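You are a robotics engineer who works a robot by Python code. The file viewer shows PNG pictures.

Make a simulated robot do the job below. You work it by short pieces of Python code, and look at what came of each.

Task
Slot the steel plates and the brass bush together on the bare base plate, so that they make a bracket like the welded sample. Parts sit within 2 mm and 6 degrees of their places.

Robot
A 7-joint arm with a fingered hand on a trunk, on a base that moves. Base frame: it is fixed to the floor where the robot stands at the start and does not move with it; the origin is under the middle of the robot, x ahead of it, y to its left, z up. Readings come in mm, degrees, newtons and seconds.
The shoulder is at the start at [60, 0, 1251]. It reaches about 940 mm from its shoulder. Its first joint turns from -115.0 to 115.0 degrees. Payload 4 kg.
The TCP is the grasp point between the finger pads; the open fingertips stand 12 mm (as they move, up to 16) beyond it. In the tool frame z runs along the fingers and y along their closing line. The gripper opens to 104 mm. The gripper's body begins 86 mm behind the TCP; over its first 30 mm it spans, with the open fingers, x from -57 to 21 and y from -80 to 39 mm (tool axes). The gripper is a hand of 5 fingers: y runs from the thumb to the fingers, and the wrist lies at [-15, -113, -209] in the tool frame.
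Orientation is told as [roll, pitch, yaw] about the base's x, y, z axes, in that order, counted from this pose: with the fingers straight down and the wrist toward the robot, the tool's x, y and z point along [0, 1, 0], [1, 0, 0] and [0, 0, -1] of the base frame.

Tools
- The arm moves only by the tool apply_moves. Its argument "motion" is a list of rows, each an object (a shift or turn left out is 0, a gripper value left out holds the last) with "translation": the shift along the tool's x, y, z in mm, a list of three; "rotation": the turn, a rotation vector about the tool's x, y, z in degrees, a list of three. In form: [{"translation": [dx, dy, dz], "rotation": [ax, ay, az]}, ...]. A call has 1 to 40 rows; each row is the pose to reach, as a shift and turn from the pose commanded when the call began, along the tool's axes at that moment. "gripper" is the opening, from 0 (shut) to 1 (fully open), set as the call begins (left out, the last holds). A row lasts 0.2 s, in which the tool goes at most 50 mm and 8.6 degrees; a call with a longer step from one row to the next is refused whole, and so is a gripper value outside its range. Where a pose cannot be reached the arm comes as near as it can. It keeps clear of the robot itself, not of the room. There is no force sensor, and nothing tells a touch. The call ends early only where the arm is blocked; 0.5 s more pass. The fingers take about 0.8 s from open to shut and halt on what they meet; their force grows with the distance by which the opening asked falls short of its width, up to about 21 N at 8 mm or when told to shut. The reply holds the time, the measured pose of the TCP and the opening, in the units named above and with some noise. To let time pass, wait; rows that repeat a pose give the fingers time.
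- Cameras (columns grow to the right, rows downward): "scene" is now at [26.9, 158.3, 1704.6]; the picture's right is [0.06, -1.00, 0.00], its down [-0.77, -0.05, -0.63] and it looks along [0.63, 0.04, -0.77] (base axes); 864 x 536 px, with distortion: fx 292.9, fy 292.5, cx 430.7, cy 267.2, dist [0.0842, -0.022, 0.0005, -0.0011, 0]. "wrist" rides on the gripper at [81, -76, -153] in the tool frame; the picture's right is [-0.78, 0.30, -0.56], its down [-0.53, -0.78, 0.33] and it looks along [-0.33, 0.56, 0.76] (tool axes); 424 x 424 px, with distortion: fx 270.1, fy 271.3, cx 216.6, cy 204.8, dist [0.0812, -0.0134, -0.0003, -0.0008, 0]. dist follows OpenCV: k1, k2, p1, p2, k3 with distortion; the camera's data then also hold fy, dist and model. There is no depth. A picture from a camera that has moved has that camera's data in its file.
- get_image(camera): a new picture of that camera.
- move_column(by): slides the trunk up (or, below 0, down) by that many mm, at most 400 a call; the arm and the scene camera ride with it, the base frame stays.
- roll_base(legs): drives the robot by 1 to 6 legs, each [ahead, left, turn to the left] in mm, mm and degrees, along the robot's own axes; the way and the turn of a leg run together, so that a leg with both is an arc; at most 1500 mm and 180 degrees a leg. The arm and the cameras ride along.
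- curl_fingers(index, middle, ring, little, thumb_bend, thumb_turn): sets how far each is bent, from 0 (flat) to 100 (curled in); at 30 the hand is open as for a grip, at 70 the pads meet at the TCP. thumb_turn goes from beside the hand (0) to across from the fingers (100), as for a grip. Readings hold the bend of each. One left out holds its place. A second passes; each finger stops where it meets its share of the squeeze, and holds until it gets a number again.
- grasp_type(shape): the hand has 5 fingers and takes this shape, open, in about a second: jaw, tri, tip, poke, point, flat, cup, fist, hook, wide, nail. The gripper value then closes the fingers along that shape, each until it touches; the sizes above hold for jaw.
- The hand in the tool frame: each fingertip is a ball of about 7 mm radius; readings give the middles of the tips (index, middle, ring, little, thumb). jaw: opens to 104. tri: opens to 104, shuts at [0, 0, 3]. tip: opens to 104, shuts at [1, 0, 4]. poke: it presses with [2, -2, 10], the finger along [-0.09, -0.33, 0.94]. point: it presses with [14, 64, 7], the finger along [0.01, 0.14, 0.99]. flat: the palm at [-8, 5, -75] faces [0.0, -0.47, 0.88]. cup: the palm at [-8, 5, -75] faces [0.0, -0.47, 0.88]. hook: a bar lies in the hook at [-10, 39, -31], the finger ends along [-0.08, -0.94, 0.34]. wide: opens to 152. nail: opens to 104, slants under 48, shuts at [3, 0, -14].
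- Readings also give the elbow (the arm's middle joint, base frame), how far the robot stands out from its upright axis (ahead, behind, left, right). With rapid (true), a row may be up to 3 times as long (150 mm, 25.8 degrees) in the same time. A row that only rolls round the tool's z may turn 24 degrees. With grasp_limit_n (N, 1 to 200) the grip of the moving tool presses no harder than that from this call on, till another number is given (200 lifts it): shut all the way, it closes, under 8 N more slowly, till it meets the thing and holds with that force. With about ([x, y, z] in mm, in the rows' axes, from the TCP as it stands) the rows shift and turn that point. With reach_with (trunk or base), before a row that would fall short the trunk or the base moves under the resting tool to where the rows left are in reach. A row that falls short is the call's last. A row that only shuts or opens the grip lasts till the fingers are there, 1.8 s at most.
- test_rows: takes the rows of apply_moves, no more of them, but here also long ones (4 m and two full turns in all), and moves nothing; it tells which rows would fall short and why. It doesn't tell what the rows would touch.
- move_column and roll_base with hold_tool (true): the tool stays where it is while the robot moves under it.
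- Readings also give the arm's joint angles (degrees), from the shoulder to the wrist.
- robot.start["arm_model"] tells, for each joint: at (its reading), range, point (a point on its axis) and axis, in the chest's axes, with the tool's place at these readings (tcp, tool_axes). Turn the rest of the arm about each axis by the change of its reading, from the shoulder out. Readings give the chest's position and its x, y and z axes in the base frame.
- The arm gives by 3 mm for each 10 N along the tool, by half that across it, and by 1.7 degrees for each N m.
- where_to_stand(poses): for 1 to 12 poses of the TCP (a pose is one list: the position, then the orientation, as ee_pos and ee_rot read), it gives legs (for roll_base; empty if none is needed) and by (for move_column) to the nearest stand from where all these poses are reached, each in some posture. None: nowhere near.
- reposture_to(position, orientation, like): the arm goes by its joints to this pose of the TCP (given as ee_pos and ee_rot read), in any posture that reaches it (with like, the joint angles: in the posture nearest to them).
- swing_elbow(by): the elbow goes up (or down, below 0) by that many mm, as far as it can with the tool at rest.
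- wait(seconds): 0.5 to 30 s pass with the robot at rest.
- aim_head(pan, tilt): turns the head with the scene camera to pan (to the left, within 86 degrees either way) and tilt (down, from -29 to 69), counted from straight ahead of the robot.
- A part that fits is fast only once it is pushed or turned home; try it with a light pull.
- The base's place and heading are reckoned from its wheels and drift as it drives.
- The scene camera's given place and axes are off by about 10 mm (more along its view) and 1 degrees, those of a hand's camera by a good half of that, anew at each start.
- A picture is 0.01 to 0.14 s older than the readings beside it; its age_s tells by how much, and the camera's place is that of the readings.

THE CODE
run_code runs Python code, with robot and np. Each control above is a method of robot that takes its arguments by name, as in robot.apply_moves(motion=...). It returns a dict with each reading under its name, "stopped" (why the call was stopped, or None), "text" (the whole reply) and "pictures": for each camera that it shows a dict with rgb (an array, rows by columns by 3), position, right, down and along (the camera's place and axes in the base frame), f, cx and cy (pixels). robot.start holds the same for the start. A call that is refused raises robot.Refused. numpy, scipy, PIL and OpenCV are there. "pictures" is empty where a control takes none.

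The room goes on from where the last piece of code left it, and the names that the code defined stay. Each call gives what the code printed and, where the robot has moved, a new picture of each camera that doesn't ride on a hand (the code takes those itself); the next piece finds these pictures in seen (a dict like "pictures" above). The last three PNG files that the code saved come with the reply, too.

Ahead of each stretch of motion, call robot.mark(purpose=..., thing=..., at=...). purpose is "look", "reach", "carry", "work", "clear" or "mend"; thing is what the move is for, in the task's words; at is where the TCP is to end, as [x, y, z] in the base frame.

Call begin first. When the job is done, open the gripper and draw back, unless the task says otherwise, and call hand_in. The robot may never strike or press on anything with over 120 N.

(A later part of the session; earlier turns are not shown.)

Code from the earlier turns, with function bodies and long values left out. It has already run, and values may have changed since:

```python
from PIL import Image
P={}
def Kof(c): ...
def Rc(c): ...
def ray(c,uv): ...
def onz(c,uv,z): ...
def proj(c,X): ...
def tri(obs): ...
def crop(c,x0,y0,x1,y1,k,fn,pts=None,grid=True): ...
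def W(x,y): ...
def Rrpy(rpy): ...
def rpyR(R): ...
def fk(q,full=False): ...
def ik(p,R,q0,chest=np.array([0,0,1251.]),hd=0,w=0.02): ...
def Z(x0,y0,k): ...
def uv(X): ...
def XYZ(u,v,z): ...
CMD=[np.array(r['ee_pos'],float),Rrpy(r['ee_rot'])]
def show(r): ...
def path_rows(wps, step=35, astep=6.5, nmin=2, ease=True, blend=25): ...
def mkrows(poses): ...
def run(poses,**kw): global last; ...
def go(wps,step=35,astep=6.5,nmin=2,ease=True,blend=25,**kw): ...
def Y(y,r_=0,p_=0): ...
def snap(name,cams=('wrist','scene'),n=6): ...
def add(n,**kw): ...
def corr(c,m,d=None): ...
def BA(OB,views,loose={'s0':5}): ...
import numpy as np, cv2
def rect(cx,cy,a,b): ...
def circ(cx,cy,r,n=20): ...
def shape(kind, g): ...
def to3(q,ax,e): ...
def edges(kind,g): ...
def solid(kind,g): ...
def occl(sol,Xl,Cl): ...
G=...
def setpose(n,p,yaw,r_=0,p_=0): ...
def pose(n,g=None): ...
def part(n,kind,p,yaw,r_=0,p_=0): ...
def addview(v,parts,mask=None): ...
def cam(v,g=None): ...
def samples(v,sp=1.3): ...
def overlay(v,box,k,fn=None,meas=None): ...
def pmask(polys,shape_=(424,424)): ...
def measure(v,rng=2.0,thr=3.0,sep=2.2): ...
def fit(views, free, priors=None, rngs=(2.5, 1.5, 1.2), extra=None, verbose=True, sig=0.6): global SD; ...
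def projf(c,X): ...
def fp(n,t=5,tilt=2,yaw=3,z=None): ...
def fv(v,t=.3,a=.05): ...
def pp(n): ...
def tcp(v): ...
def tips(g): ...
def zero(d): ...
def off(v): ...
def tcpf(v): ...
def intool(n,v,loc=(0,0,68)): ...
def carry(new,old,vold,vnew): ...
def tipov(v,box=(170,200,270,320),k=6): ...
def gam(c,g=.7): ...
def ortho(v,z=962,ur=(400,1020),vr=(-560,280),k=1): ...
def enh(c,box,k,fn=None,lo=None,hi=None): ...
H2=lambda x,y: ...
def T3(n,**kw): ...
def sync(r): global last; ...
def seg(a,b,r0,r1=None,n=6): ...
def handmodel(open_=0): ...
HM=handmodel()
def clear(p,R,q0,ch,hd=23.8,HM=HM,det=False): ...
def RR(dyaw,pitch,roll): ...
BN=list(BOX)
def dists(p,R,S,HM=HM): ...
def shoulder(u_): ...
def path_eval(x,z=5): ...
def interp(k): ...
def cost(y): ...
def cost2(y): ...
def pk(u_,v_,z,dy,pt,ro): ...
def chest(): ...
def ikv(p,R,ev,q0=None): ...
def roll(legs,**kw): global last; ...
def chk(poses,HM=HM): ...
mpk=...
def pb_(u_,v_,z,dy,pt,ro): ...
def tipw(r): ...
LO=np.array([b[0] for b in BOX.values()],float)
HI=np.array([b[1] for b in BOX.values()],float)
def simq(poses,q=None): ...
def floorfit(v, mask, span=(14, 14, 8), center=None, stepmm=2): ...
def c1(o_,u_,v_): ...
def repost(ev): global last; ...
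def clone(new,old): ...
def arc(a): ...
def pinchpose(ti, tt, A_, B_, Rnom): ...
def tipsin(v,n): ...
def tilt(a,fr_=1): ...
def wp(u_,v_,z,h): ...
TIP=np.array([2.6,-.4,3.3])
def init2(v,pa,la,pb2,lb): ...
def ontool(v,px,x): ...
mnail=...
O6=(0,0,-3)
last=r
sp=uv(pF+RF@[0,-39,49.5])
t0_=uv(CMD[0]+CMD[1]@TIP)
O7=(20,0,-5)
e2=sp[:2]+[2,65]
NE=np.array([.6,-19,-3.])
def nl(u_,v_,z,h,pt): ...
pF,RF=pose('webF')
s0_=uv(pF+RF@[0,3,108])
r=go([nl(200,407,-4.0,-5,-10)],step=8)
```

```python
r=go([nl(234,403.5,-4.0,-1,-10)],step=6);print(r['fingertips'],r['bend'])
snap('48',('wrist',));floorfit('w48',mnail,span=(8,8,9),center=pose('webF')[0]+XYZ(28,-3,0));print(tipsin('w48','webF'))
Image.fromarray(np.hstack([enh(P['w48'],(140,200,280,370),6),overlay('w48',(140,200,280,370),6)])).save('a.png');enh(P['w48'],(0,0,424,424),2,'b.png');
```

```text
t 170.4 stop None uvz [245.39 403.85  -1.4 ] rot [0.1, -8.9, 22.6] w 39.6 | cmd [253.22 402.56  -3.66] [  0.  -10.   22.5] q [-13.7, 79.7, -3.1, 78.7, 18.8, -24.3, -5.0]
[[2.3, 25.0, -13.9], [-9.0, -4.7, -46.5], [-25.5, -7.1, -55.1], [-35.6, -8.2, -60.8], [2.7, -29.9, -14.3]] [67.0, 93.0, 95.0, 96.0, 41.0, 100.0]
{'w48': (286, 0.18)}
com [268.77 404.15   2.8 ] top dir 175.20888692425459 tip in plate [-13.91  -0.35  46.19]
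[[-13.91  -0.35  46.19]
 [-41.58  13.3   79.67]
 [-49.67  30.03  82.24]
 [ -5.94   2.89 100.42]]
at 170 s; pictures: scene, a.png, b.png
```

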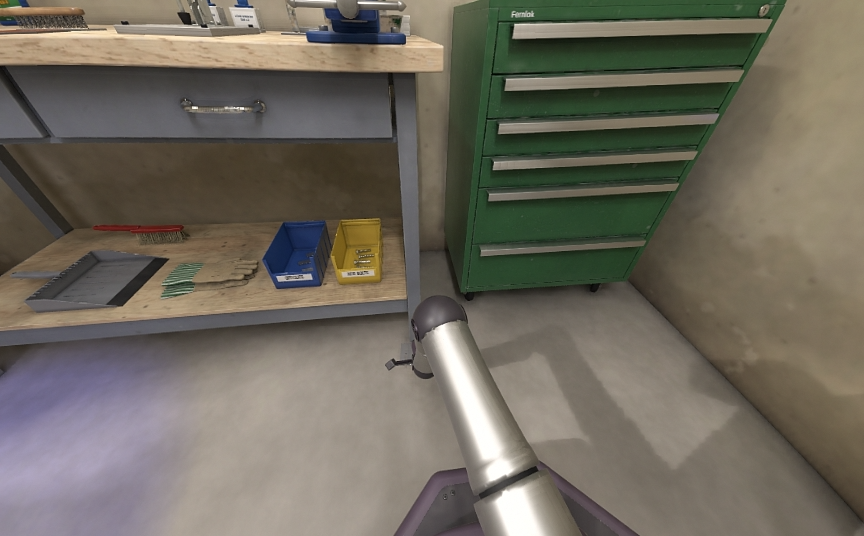

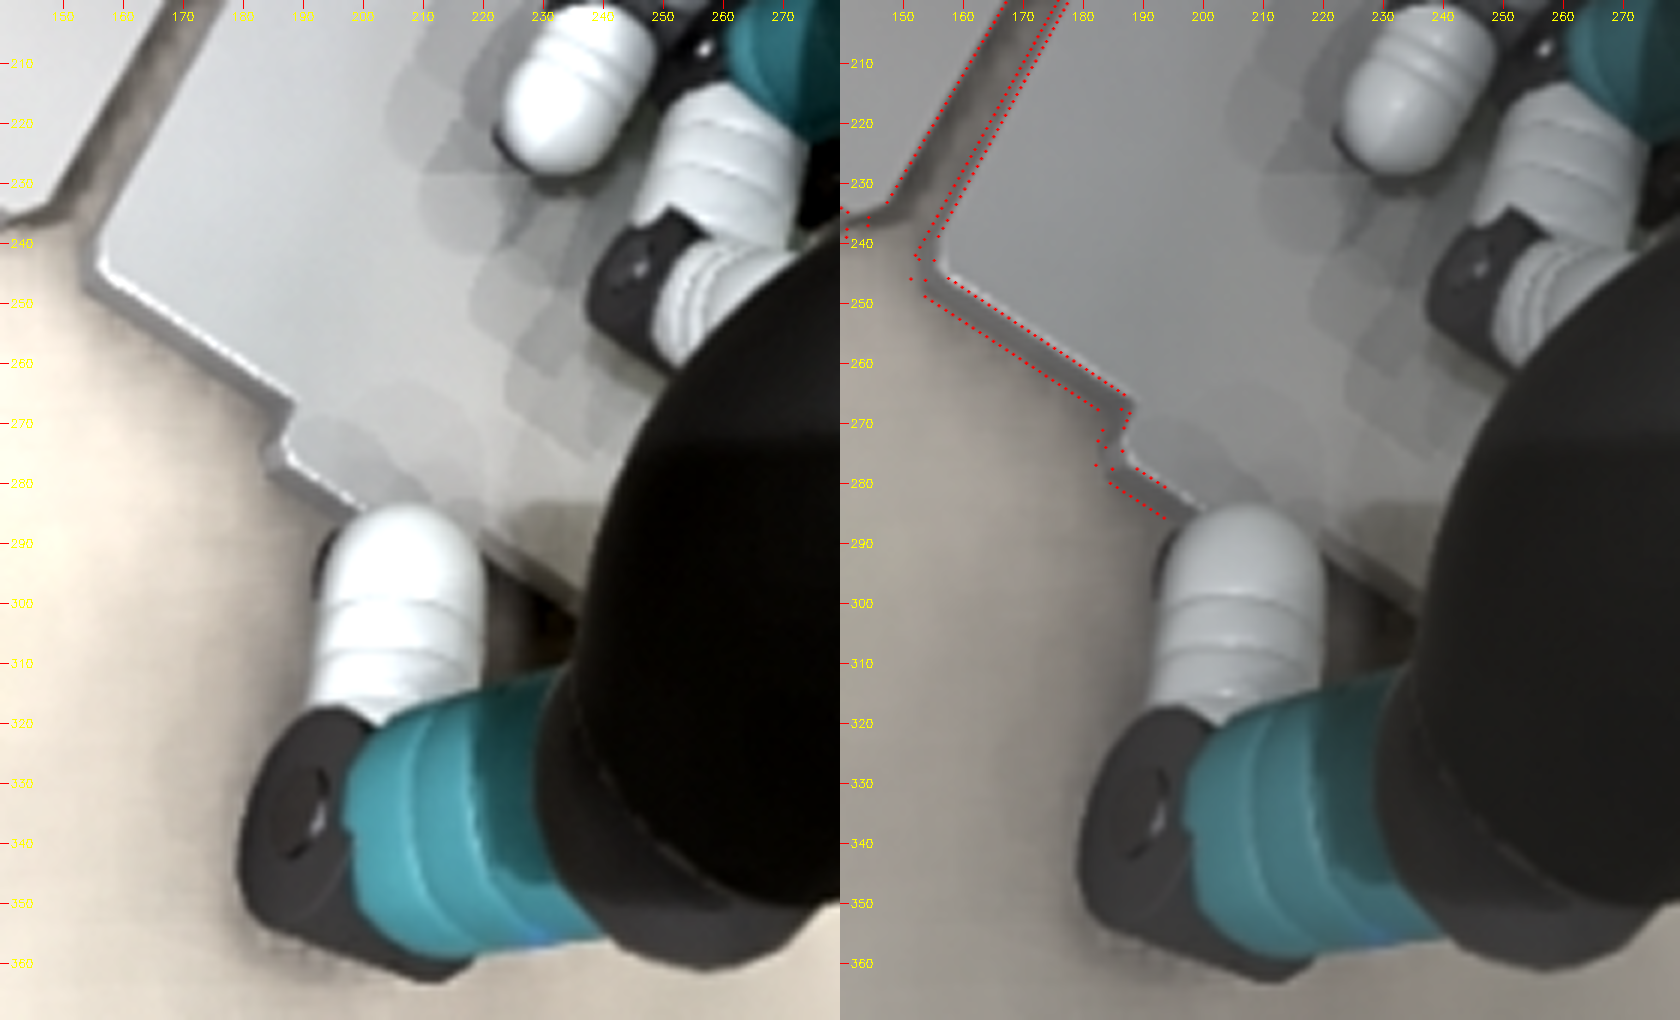

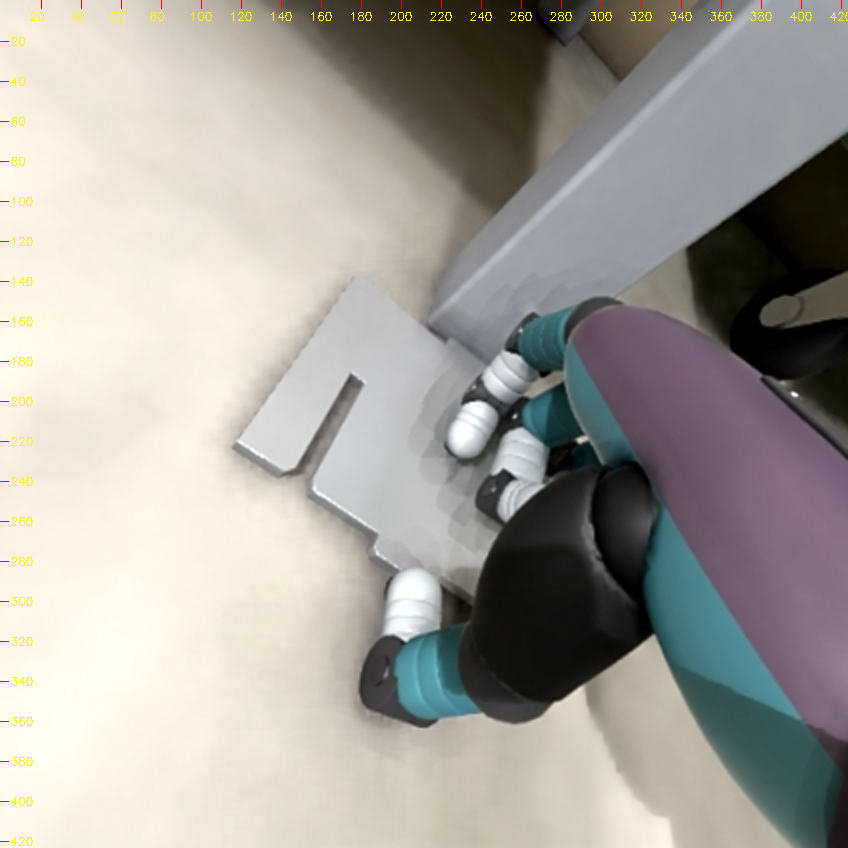

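```python
import inspect
snap('c0',['wrist','scene'])
print(last['text'] if isinstance(last,dict) else last)
```

```text
clock: 170.4
ee_pos: [64.0, 468.2, -1.4]
ee_rot: [0.1, -8.9, 22.6]
gripper_width: 39.6
shape: nail
bend: [67.0, 93.0, 95.0, 96.0, 41.0, 100.0]
fingertips: [[2.3, 25.0, -13.9], [-9.0, -4.7, -46.5], [-25.5, -7.1, -55.1], [-35.6, -8.2, -60.8], [2.7, -29.9, -14.3]]
joint angles: [-13.7, 79.7, -3.1, 78.7, 18.8, -24.3, -5.0]
elbow: [-177.4, 334.7, 515.1]
joints allow a turn about the tool's z of: [20.0, -40.0]
trunk travel left (down, up): [-29.0, 961.0]
robot x, y, heading: [-505.7, 104.3, 23.5]
stands out: [728.0, 276.0, 276.0, 276.0]
chest position: [-507.9, 103.5, 450.9]
chest axes: [[0.9179, 0.3967, -0.001], [-0.3967, 0.9179, -0.0009], [0.0006, 0.0012, 1.0]]
head pan, tilt: [-6.1, 38.0]
at 170 s; pictures: none, as the robot has not moved
```

```python
enh(P['wc0'],(0,0,424,424),2.4,'a.png')
crop(P['sc0'],250,100,650,400,3,'b.png')
print(NE, CMD[0], rpyR(CMD[1]))
```

```text
[  0.6 -19.   -3. ] [ 71.69 470.15  -3.66] [  0.  -10.   22.5]
at 170 s; pictures: a.png, b.png
```

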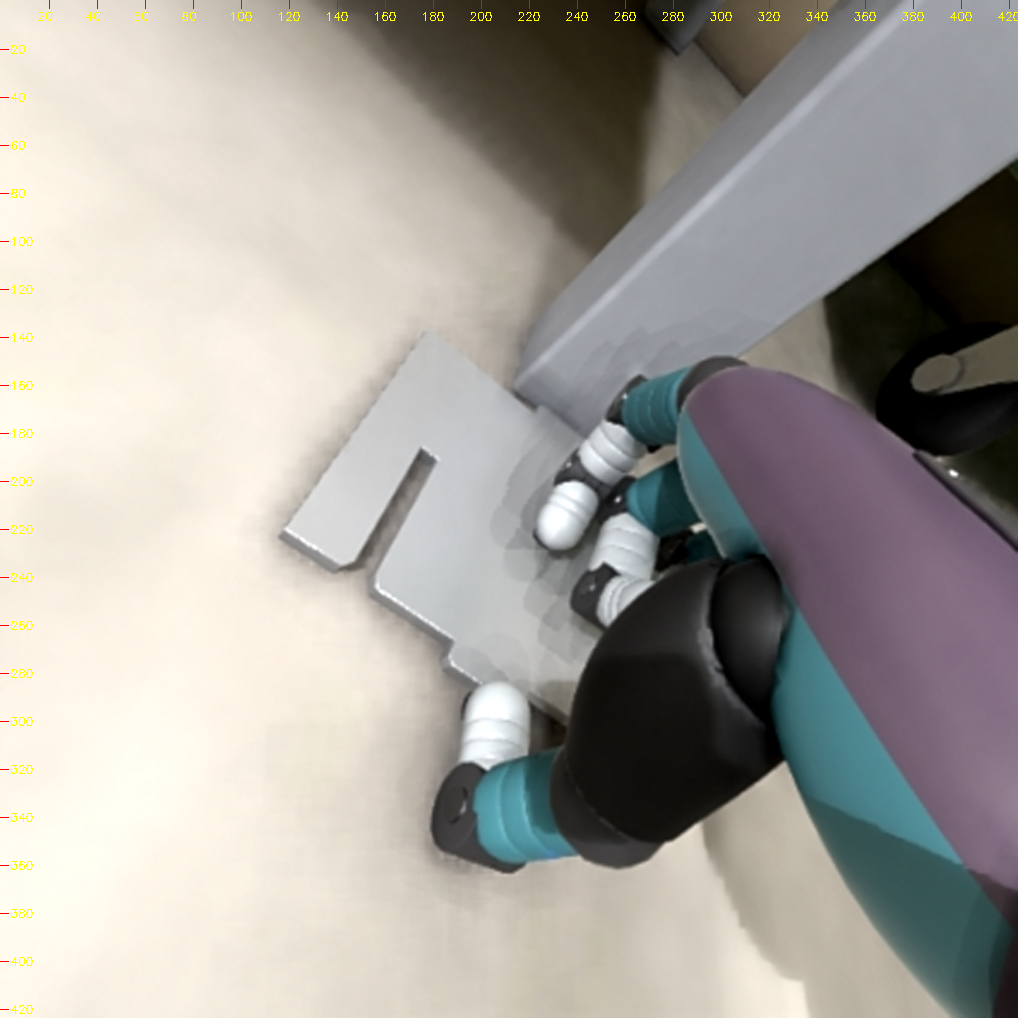

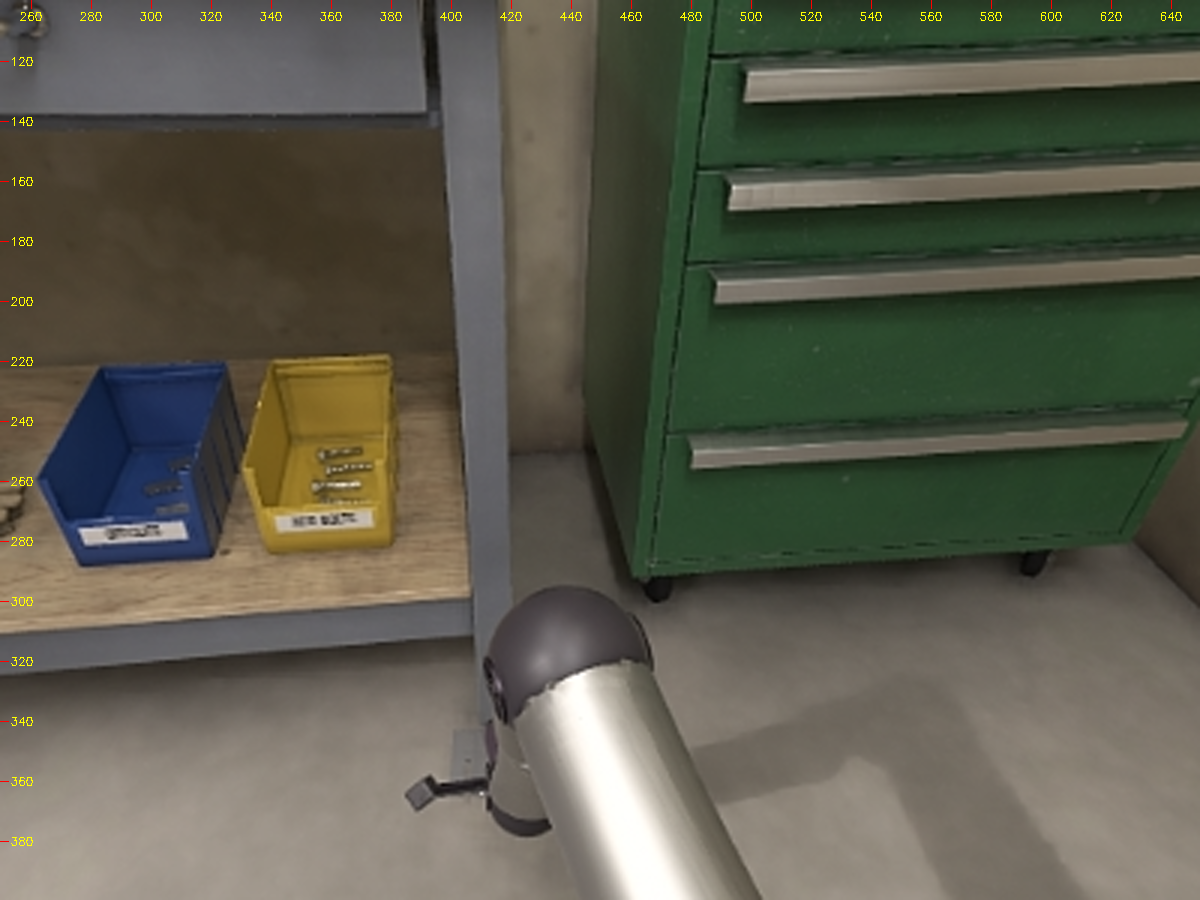

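```python
robot.mark(purpose="mend",thing="web plate (steel plate) on the floor",at=list(nl(232,403.5,11,-1,-10)[0]))
r=go([nl(232,403.5,2,-1,-10),nl(232,403.5,11,-1,-10)],step=4,blend=2)
snap('c1',['wrist'])
a=enh(P['wc0'],(100,110,320,330),2.5);b=enh(P['wc1'],(100,110,320,330),2.5)
Image.fromarray(np.hstack([a,b])).save('a.png')
print(r['fingertips'],r['bend'])
```

```text
t 172.1 stop None uvz [246.01 403.03   8.  ] rot [0.3, -9.5, 22.5] w 39.6 | cmd [251.22 402.56  11.34] [  0.  -10.   22.5] q [-13.6, 78.2, -3.0, 80.3, 18.4, -25.2, -4.9]
[[2.3, 25.0, -13.9], [-9.0, -4.7, -46.5], [-25.5, -7.1, -55.1], [-35.6, -8.2, -60.8], [2.9, -29.6, -12.9]] [67.0, 93.0, 95.0, 96.0, 41.0, 100.0]
at 172 s; pictures: scene, a.png
```

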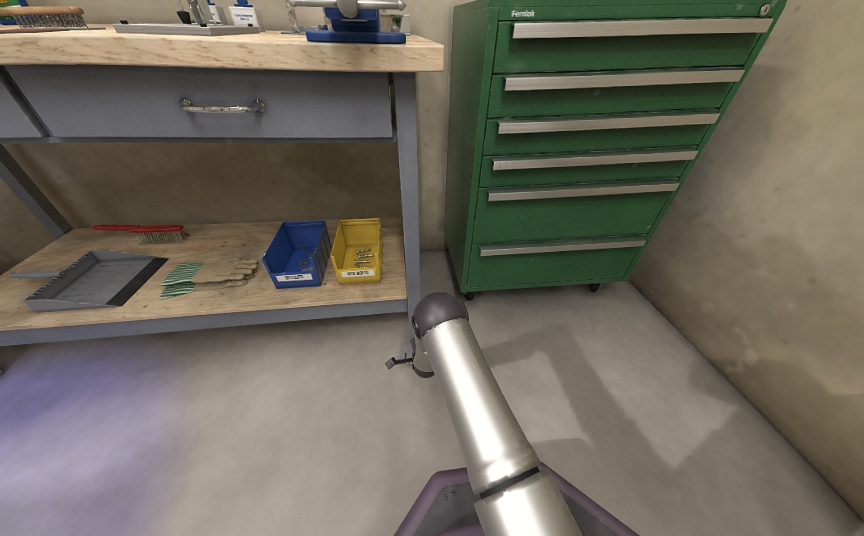

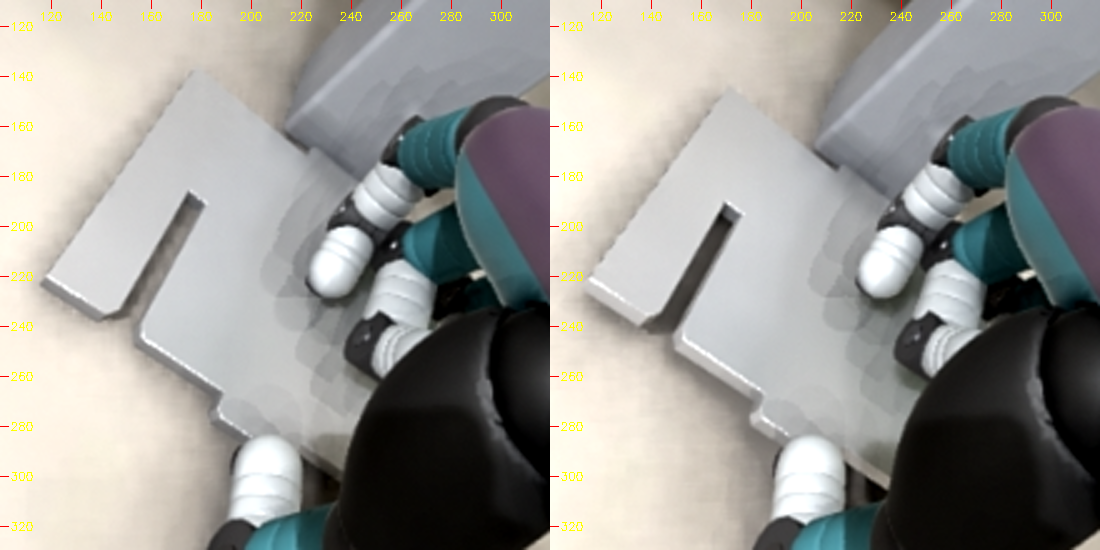

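```python
clone('webL','webF');G['webL.ry']=85.
pF,RF=pose('webF');piv=pF+RF@[2.5,0,-7];print('pivot',uv(piv))
p_,R_=pose('webL');d=piv-(p_+R_@[2.5,0,-7]);
for i,k in enumerate('xyz'): G['webL.'+k]+=d[i]
addview('wc1',['webL'],mnail)
M=fit(['wc1'],{'webL.x':3,'webL.y':3,'webL.z':1,'webL.rz':2,'webL.ry':4,'webL.rx':.5},rngs=(3,2,1.5));pp('webL')
p_,R_=pose('webL');print('pivot',uv(p_+R_@[2.5,0,-7]),'tab edge under',uv(p_+R_@[2.5,0,96]))
print(tipsin('wc1','webL'))
overlay('wc1',(100,110,320,330),4,'a.png')
print(HM)
print(dict(zip(BN,zip(LO.tolist(),HI.tolist()))))
```

```text
pivot [319.59 399.89   0.3 ]
{'wc1': (362, 0.22)}
webL uvz [314.53 401.36   1.99] rpy [ -0.01  86.12 198.69] sd [0.36 0.14 0.31 0.48 0.2  0.48]
pivot [321.32 400.79  -0.98] tab edge under [218.92 409.4    5.98]
[[-20.88   0.23  48.04]
 [-45.69  13.97  83.65]
 [-53.55  30.71  86.82]
 [ -7.17   3.38 100.81]]
[[   4.     22.    -88.     19.  ]
 [   2.48    2.6  -103.4    20.8 ]
 [   0.96  -16.8  -118.8    22.6 ]
 [  -0.56  -36.2  -134.2    24.4 ]
 [  -2.08  -55.6  -149.6    26.2 ]
 [  -3.6   -75.   -165.     28.  ]
 [   4.    -25.    -95.     18.  ]
 [   0.2   -52.5  -122.5    21.  ]
 [  -3.6   -80.   -150.     24.  ]
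 [ -18.     22.    -88.     19.  ]
 [ -17.76    2.6  -103.4    20.8 ]
 [ -17.52  -16.8  -118.8    22.6 ]
 [ -17.28  -36.2  -134.2    24.4 ]
 [ -17.04  -55.6  -149.6    26.2 ]
 [ -16.8   -75.   -165.     28.  ]
 [ -18.    -25.    -95.     18.  ]
 [ -17.4   -52.5  -122.5    21.  ]
 [ -16.8   -80.   -150.     24.  ]
 [ -40.     22.    -88.     19.  ]
 [ -38.      2.6  -103.4    20.8 ]
 [ -36.    -16.8  -118.8    22.6 ]
 [ -34.    -36.2  -134.2    24.4 ]
 [ -32.    -55.6  -149.6    26.2 ]
 [ -30.    -75.   -165.     28.  ]
 [ -40.    -25.    -95.     18.  ]
 [ -35.    -52.5  -122.5    21.  ]
 [ -30.    -80.   -150.     24.  ]
 [ -15.    -80.   -165.     38.  ]
 [ -15.    -96.5  -187.     40.5 ]
 [ -15.   -113.   -209.     43.  ]
 [   5.    -55.   -100.     22.  ]
 [   3.33  -50.    -81.67   20.  ]
 [   1.67  -45.    -63.33   18.  ]
 [   0.    -40.    -45.     16.  ]
 [  12.     22.    -88.     11.  ]
 [  12.     24.67  -72.     11.  ]
 [  12.     27.33  -56.     11.  ]
 [  12.     30.    -40.     11.  ]
 [  -8.     22.    -88.     11.  ]
 [  -8.     24.67  -72.     11.  ]
 [  -8.     27.33  -56.     11.  ]
 [  -8.     30.    -40.     11.  ]
 [ -28.     22.    -88.     11.  ]
 [ -28.     23.5   -69.     11.  ]
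 [ -28.     25.    -50.     11.  ]
 [ -28.     25.    -50.     10.  ]
 [ -28.      8.5   -52.5     9.5 ]
 [ -28.     -8.    -55.      9.  ]
 [ -47.     22.    -88.     11.  ]
 [ -47.     23.5   -69.     11.  ]
 [ -47.     25.    -50.     11.  ]
 [ -47.     25.    -50.     10.  ]
 [ -47.      8.5   -52.5     9.5 ]
 [ -47.     -8.    -55.      9.  ]
 [  12.     30.    -40.     10.  ]
 [   9.33   21.    -29.33    9.33]
 [   6.67   12.    -18.67    8.67]
 [   4.      3.     -8.      8.  ]
 [  83.    -79.   -158.     21.  ]
 [  81.    -76.   -153.      7.  ]
 [  57.33  -84.   -165.33    7.  ]
 [  33.67  -92.   -177.67    7.  ]
 [  10.   -100.   -190.      7.  ]]
{'cab': ([432.0, -470.0, 118.0], [905.0, 213.0, 985.0]), 'handles': ([402.0, -440.0, 150.0], [440.0, 172.0, 950.0]), 'casterF': ([462.0, 120.0, 0.0], [570.0, 178.0, 120.0]), 'casterR': ([780.0, 120.0, 0.0], [888.0, 178.0, 120.0]), 'legF': ([320.0, 383.0, 0.0], [368.0, 430.0, 830.0]), 'legR': ([829.0, 380.0, 0.0], [876.0, 428.0, 830.0]), 'rail': ([320.0, 385.0, 172.0], [876.0, 1900.0, 240.0]), 'apron': ([320.0, 385.0, 640.0], [876.0, 1900.0, 830.0]), 'btop': ([266.0, 333.0, 825.0], [920.0, 1950.0, 875.0]), 'wall': ([910.0, -600.0, 0.0], [1000.0, 2000.0, 2000.0]), 'vise': ([190.0, 400.0, 870.0], [420.0, 620.0, 1000.0])}
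at 172 s; pictures: a.png
```

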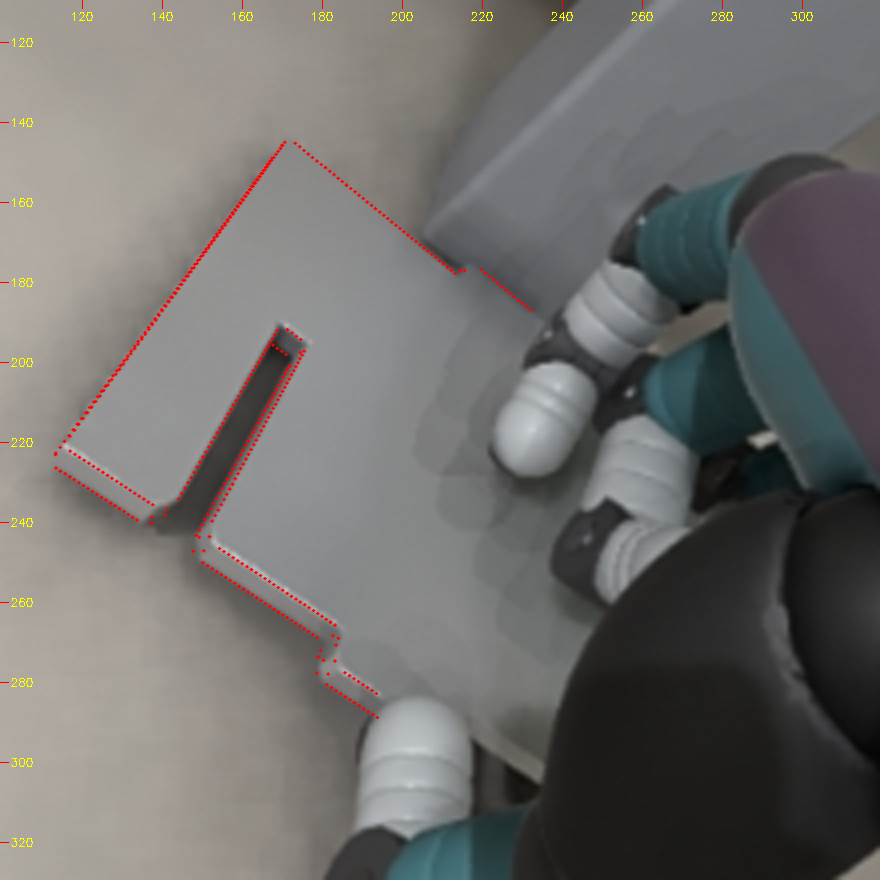

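```python
TB=np.array([2.7,-26.5,-13.5])  # unloaded thumb ball centre at gripper .36
HD=-4.8
Ud=XYZ(np.cos(np.radians(HD)),np.sin(np.radians(HD)),0)-XYZ(0,0,0);Vd=np.cross([0,0,1.],Ud);Zd=np.array([0,0,1.])
PV0=XYZ(321.3,400.8,0)
def lid(th,rad,n,lat,h,ph):
    t=np.radians(th);d=-Ud*np.cos(t)+Zd*np.sin(t);nn=Ud*np.sin(t)+Zd*np.cos(t)
    B=PV0-Ud*5*np.sin(t)+d*rad+nn*n+Vd*lat;R=RR(h,-ph,0);return B-R@TB,R
B=CMD[0]+CMD[1]@TB-PV0;print('cmd ball',B@Ud,B@Vd,B[2],np.hypot(B@Ud,B[2]))
p,R=tcpf('wc1');B=p+R@P['wc1']['rd']['fingertips'][4]-PV0;print('meas ball',B@Ud,B@Vd,B[2],np.hypot(B@Ud,B[2]))
W=[lid(10,100.5,9,-3,-1.5,11),lid(17,101,7,-3,-2.3,13),lid(24,101.5,5,-3,-3.2,16),lid(31,102,2.5,-3,-4,19)]
W2=[lid(38,102,0,-3,-4.8,24),lid(45,101,-3,-3,-4.8,29),lid(52,97,-7,-2,-4.8,33),lid(55,88,-8,0,-4.8,35)]
ps=path_rows(W+W2,step=10,blend=3);chk(ps)
print(robot.test_rows(motion=mkrows(ps))['text'][:600]);print(simq(ps[::3]))
```

```text
cmd ball -98.54103463311952 -3.29685807954008 20.038120074126205 100.55775336924926
meas ball -106.88812596399838 -3.3817963102638524 15.954711007498574 108.07231040108461
{'legF': 17, 'rail': 44, 'floor': 34}
every row is in reach
fingertips at the last pose, as now bent (base frame): [[116.0, 489.0, 97.0], [79.0, 465.0, 108.0], [77.0, 447.0, 112.0], [77.0, 435.0, 117.0], [73.0, 476.0, 65.0]]
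(array([-17.9,  79.6,  -5.5,  82.7,  23.4, -53.2,  -1.9]), [array([-31., 380., 522.]), array([-36., 387., 535.]), array([-39., 397., 535.]), array([-36., 403., 512.])])
at 172 s; pictures: scene
```

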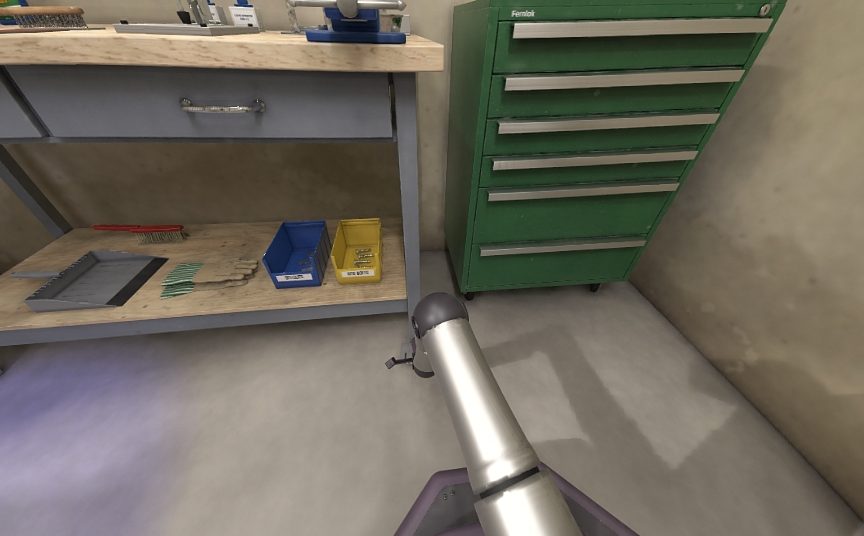

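```python
robot.mark(purpose="mend",thing="web plate (steel plate) on the floor",at=list(W[-1][0]))
r=go(W,step=8,blend=3)
snap('c2',['wrist'])
print(r['fingertips'],r['bend'])
def lidset(n,th):
    t=np.radians(th);setpose(n,[0,0,0],23.5+HD+180,0,90-th);p=PV0-Ud*5*np.sin(t)-pose(n)[1]@[2.5,0,-7];setpose(n,p,23.5+HD+180,0,90-th)
lidset('webL',29);addview('wc2',['webL'],mnail)
overlay('wc2',(60,80,340,360),3.4,'a.png')
p,R=tcpf('wc2');B=p+R@P['wc2']['rd']['fingertips'][4]-PV0;print('meas ball',B@Ud,B@Vd,B[2],np.hypot(B@Ud,B[2]))
```

```text
t 174.1 stop None uvz [258.21 401.    49.9 ] rot [0.0, -18.4, 19.5] w 37.0 | cmd [261.83 400.49  50.54] [ -0.  -19.   19.5] q [-16.3, 74.8, -4.6, 85.2, 22.7, -35.2, -4.2]
[[2.3, 25.0, -13.9], [-9.0, -4.7, -46.5], [-25.5, -7.1, -55.1], [-35.6, -8.2, -60.8], [2.3, -25.2, -16.5]] [67.0, 93.0, 95.0, 96.0, 48.0, 100.0]
meas ball -92.64542944938508 -4.956263583022342 59.185684110217494 109.93689463258201
at 174 s; pictures: scene, a.png
```

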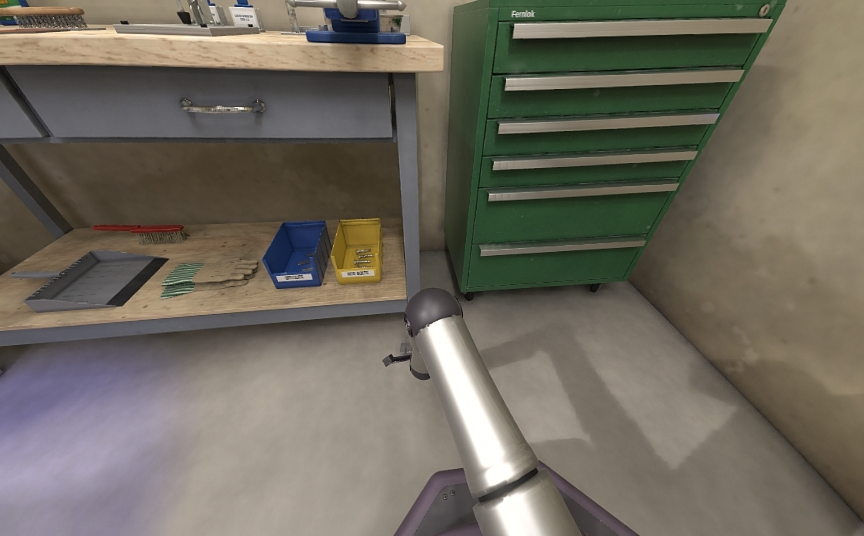

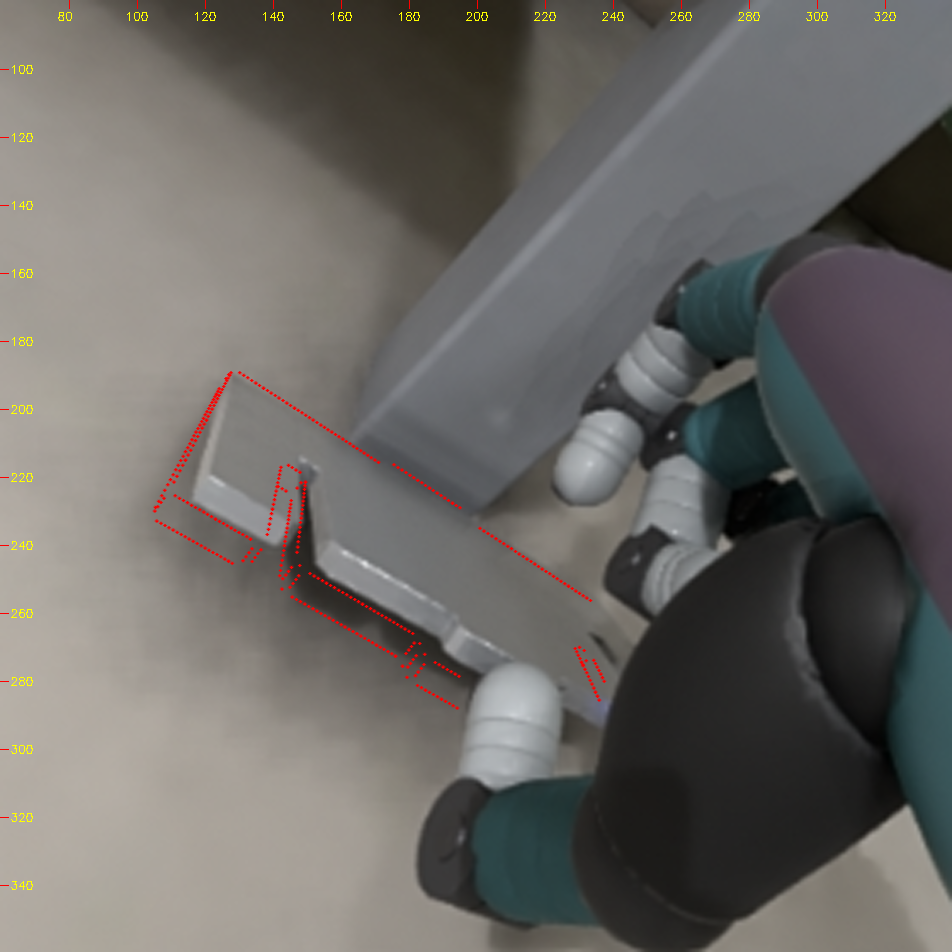

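```python
mn2=mnail.copy();mn2|=pmask([[(190,315),(192,280),(205,270),(222,272),(230,290),(230,315)]])
lidset('webL',33.5);addview('wc2',['webL'],mn2)
M=fit(['wc2'],{'webL.x':3,'webL.y':3,'webL.z':1,'webL.rz':2,'webL.ry':4,'webL.rx':1},rngs=(4,3,2,1.5));pp('webL')
p_,R_=pose('webL');print('pivot',uv(p_+R_@[2.5,0,-7]),'tab edge under',uv(p_+R_@[2.5,0,96]))
print(tipsin('wc2','webL'))
overlay('wc2',(100,170,260,330),5.5,'a.png')
```

```text
{'wc2': (247, 0.24)}
webL uvz [314.13 402.36   5.66] rpy [  0.43  56.54 200.74] sd [0.63 0.47 0.59 0.47 0.11 0.22]
pivot [318.58 402.1   -0.28] tab edge under [232.79 407.    56.51]
[[-35.35   4.47  67.78]
 [-32.02  15.17 111.9 ]
 [-35.26  31.6  120.36]
 [  2.51   3.63 100.84]]
at 174 s; pictures: a.png
```

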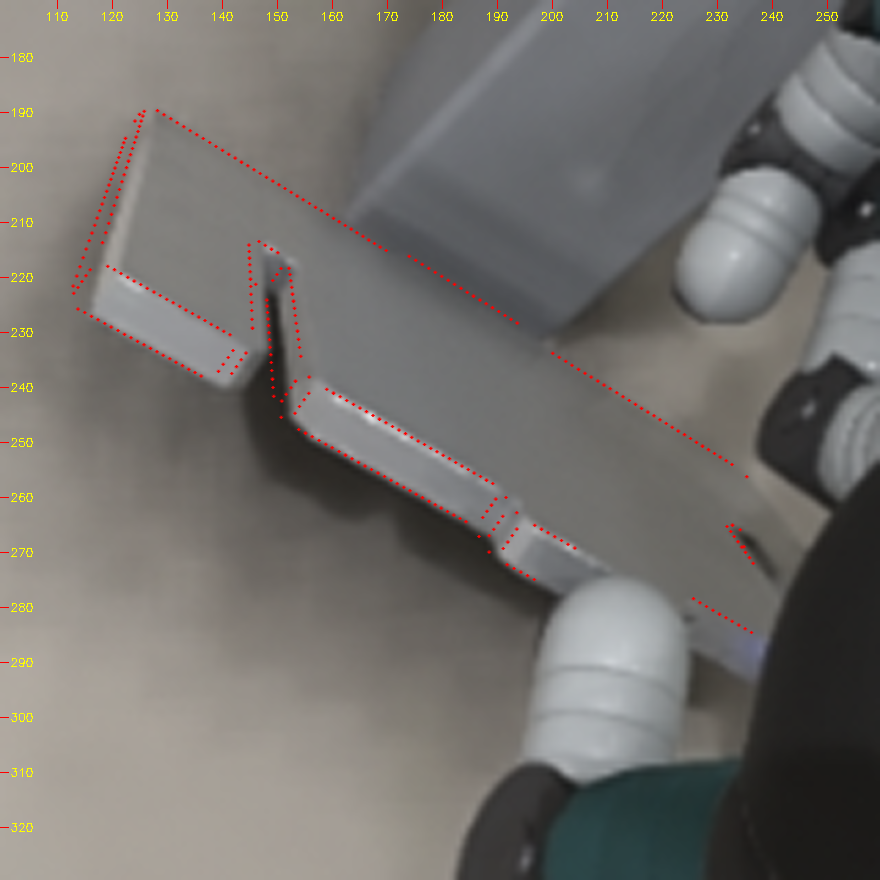

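```python
W2=[lid(40,102,0,-2.5,-3.6,24),lid(48,102,-3,-2,-3.2,30),lid(55,101,-6.5,-1.5,-3,35)]
robot.mark(purpose="mend",thing="web plate (steel plate) on the floor",at=list(W2[-1][0]))
r=go(W2,step=8,astep=4,blend=3)
snap('c3',['wrist'])
print(r['fingertips'],r['bend'])
lidset('webL',55);addview('wc3',['webL'],mn2)
overlay('wc3',(40,130,320,410),3.4,'a.png')
p,R=tcpf('wc3');B=p+R@P['wc3']['rd']['fingertips'][4]-PV0;print('meas ball',B@Ud,B@Vd,B[2],np.hypot(B@Ud,B[2]))
```

```text
t 176.2 stop None uvz [282.93 401.92  82.1 ] rot [0.2, -34.5, 20.4] w 36.7 | cmd [283.33 400.7   83.15] [  0.  -35.   20.5] q [-17.1, 77.7, -5.2, 85.4, 20.2, -54.1, -0.9]
[[2.3, 25.0, -13.9], [-9.0, -4.7, -46.5], [-25.5, -7.1, -55.1], [-35.6, -8.2, -60.8], [3.0, -25.8, -14.9]] [67.0, 93.0, 95.0, 96.0, 46.0, 100.0]
meas ball -69.14310967717813 -1.8390899311045492 81.05347741329757 106.53842413241442
at 176 s; pictures: scene, a.png
```

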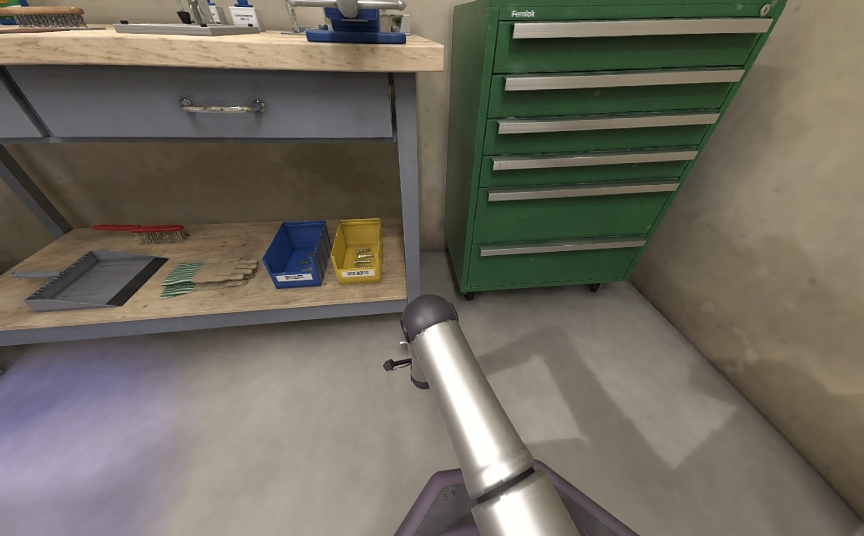

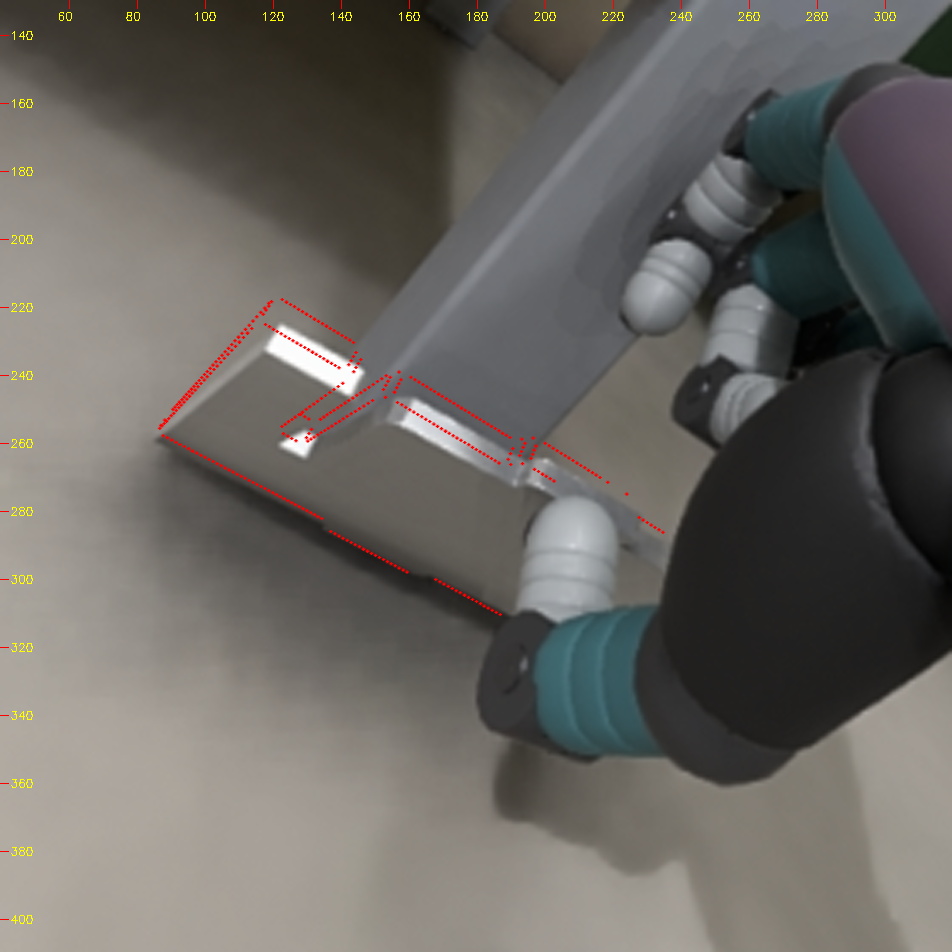

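```python
lidset('webL',52.5);G['webL.rz']=200.7;G['webL.x']+=.7;G['webL.y']-=1.2
M=fit(['wc3'],{'webL.x':3,'webL.y':3,'webL.z':2,'webL.rz':2,'webL.ry':4,'webL.rx':1},rngs=(5,4,3,2,1.5));pp('webL')
p_,R_=pose('webL');print('pivot',uv(p_+R_@[2.5,0,-7]),'tab edge under',uv(p_+R_@[2.5,0,96]))
print(tipsin('wc3','webL'))
overlay('wc3',(80,200,250,330),6,'a.png')
```

```text
{'wc3': (298, 0.08)}
webL uvz [315.11 400.61   6.98] rpy [ -0.01  36.16 201.31] sd [0.34 0.31 0.35 0.18 0.06 0.13]
pivot [317.22 400.53  -0.15] tab edge under [256.5  402.84  83.02]
[[-43.59  -0.31  94.6 ]
 [-14.63  10.23 128.11]
 [-12.23  26.61 136.94]
 [  7.15  -1.75  96.96]]
at 176 s; pictures: a.png
```

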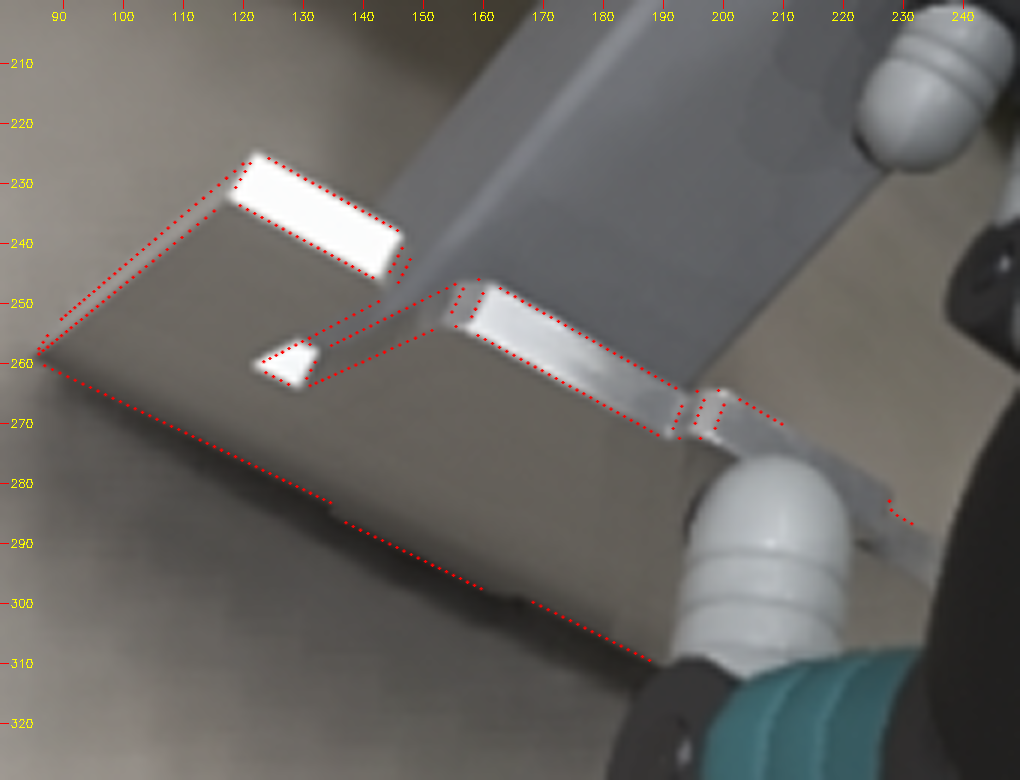

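```python
HD=201.31-23.5-180
Ud=XYZ(np.cos(np.radians(HD)),np.sin(np.radians(HD)),0)-XYZ(0,0,0);Vd=np.cross([0,0,1.],Ud)
PV0=p_+R_@[2.5,0,-7]+Ud*5*np.sin(np.radians(53.84));PV0[2]=0;print(uv(PV0))
W3=[lid(54.5,97,-6.5,-.3,HD,35),lid(52,92,-6.5,-.5,HD,33),lid(48.5,86,-6.5,-.5,HD,30)]
ps=path_rows(W3,step=6,astep=3,blend=3);chk(ps)
robot.mark(purpose="mend",thing="web plate (steel plate) on the floor",at=list(W3[-1][0]))
r=run(ps)
snap('c4',['wrist'])
print(r['fingertips'],r['bend'])
lidset('webL',48.5);addview('wc4',['webL'],mn2)
overlay('wc4',(40,130,320,410),3.4,'a.png')
```

```text
[321.26 400.38   0.  ]
{'legF': 17, 'rail': 42}
t 177.7 stop None uvz [285.3 398.6  60.9] rot [0.2, -29.9, 21.3] w 36.6 | cmd [285.26 398.55  61.66] [ -0.   -30.    21.31] q [-15.9, 78.9, -5.1, 82.7, 18.3, -48.0, -0.8]
[[2.3, 25.0, -13.9], [-9.0, -4.7, -46.5], [-25.5, -7.1, -55.1], [-35.6, -8.2, -60.8], [2.2, -26.6, -13.9]] [67.0, 93.0, 95.0, 96.0, 45.0, 100.0]
at 178 s; pictures: scene, a.png
```

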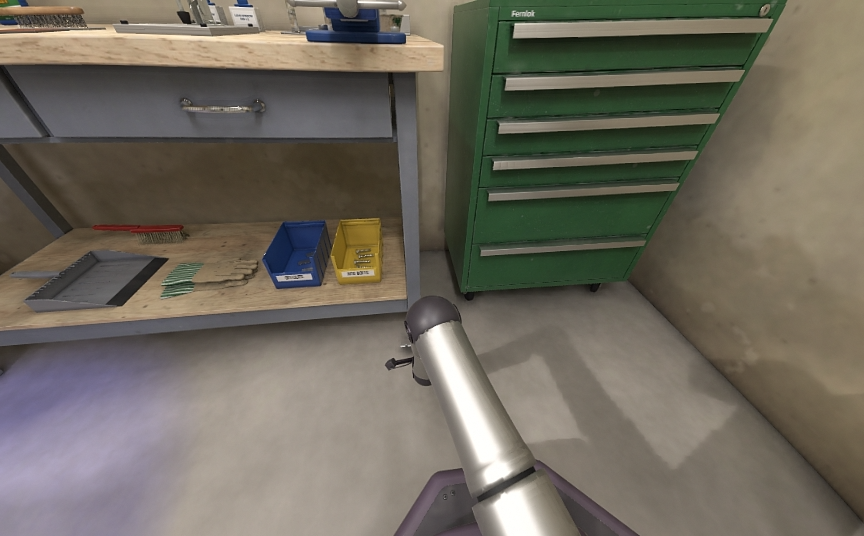

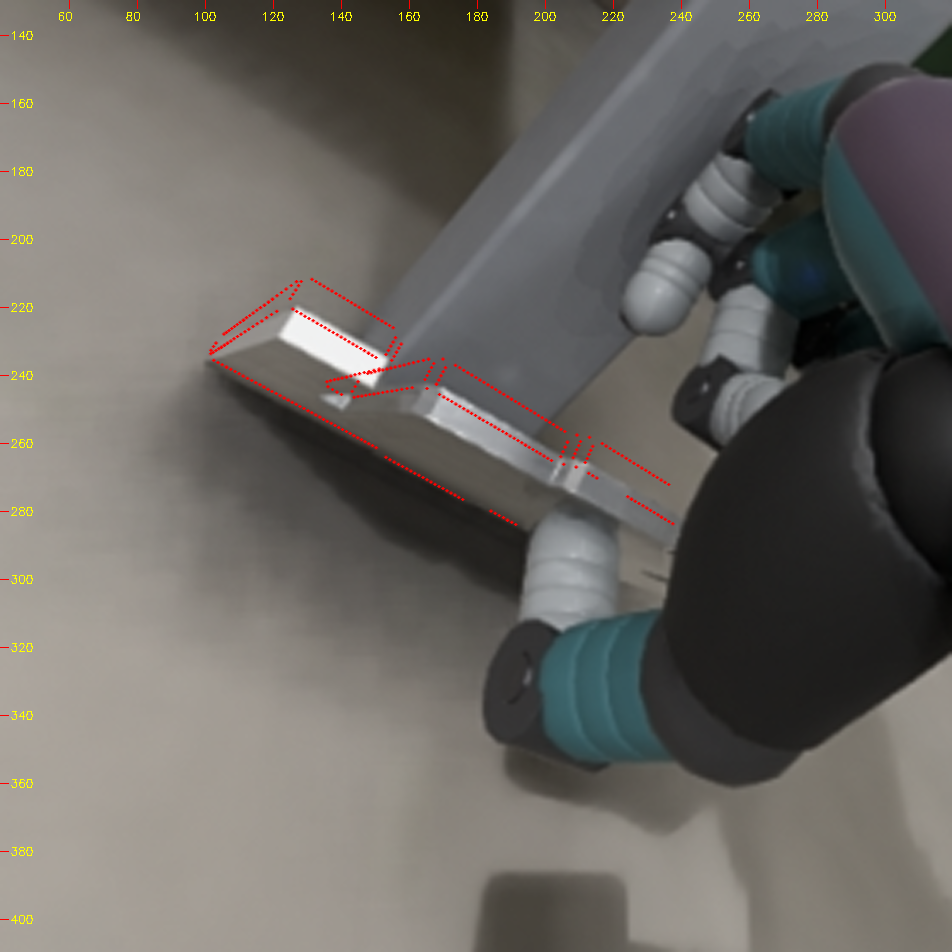

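```python
lidset('webL',46)
M=fit(['wc4'],{'webL.x':3,'webL.y':3,'webL.z':2,'webL.rz':2,'webL.ry':4,'webL.rx':1},rngs=(4,3,2,1.5));pp('webL')
p_,R_=pose('webL');print('pivot',uv(p_+R_@[2.5,0,-7]),'tab edge under',uv(p_+R_@[2.5,0,96]))
print(tipsin('wc4','webL'))
overlay('wc4',(90,200,260,330),6,'a.png')
print(robot.start['text'][:300])
```

```text
{'wc4': (290, 0.12)}
webL uvz [315.94 400.37   4.97] rpy [  0.17  43.12 202.82] sd [0.35 0.27 0.33 0.17 0.05 0.12]
pivot [318.9  400.32  -1.85] tab edge under [248.5  401.46  73.33]
[[-42.68   1.53  69.17]
 [-20.99  11.76 107.86]
 [-20.27  28.11 117.04]
 [  7.55   0.4   80.94]]
clock: 0.0
ee_pos: [424.3, -199.1, 1227.5]
ee_rot: [0.0, 0.0, 0.1]
gripper_width: 103.9
shape: jaw
bend: [30.0, 30.0, 30.0, 30.0, 30.0, 97.0]
fingertips: [[6.4, 58.4, 3.2], [-11.3, 58.9, 4.2], [-28.8, 58.8, 0.3], [-43.3, 57.5, -19.0], [-1.0, -58.9, 1.8]]
joint angles: [42.9, 3.4, 2.3, 114.6, 38.4, 3
at 178 s; pictures: a.png
```

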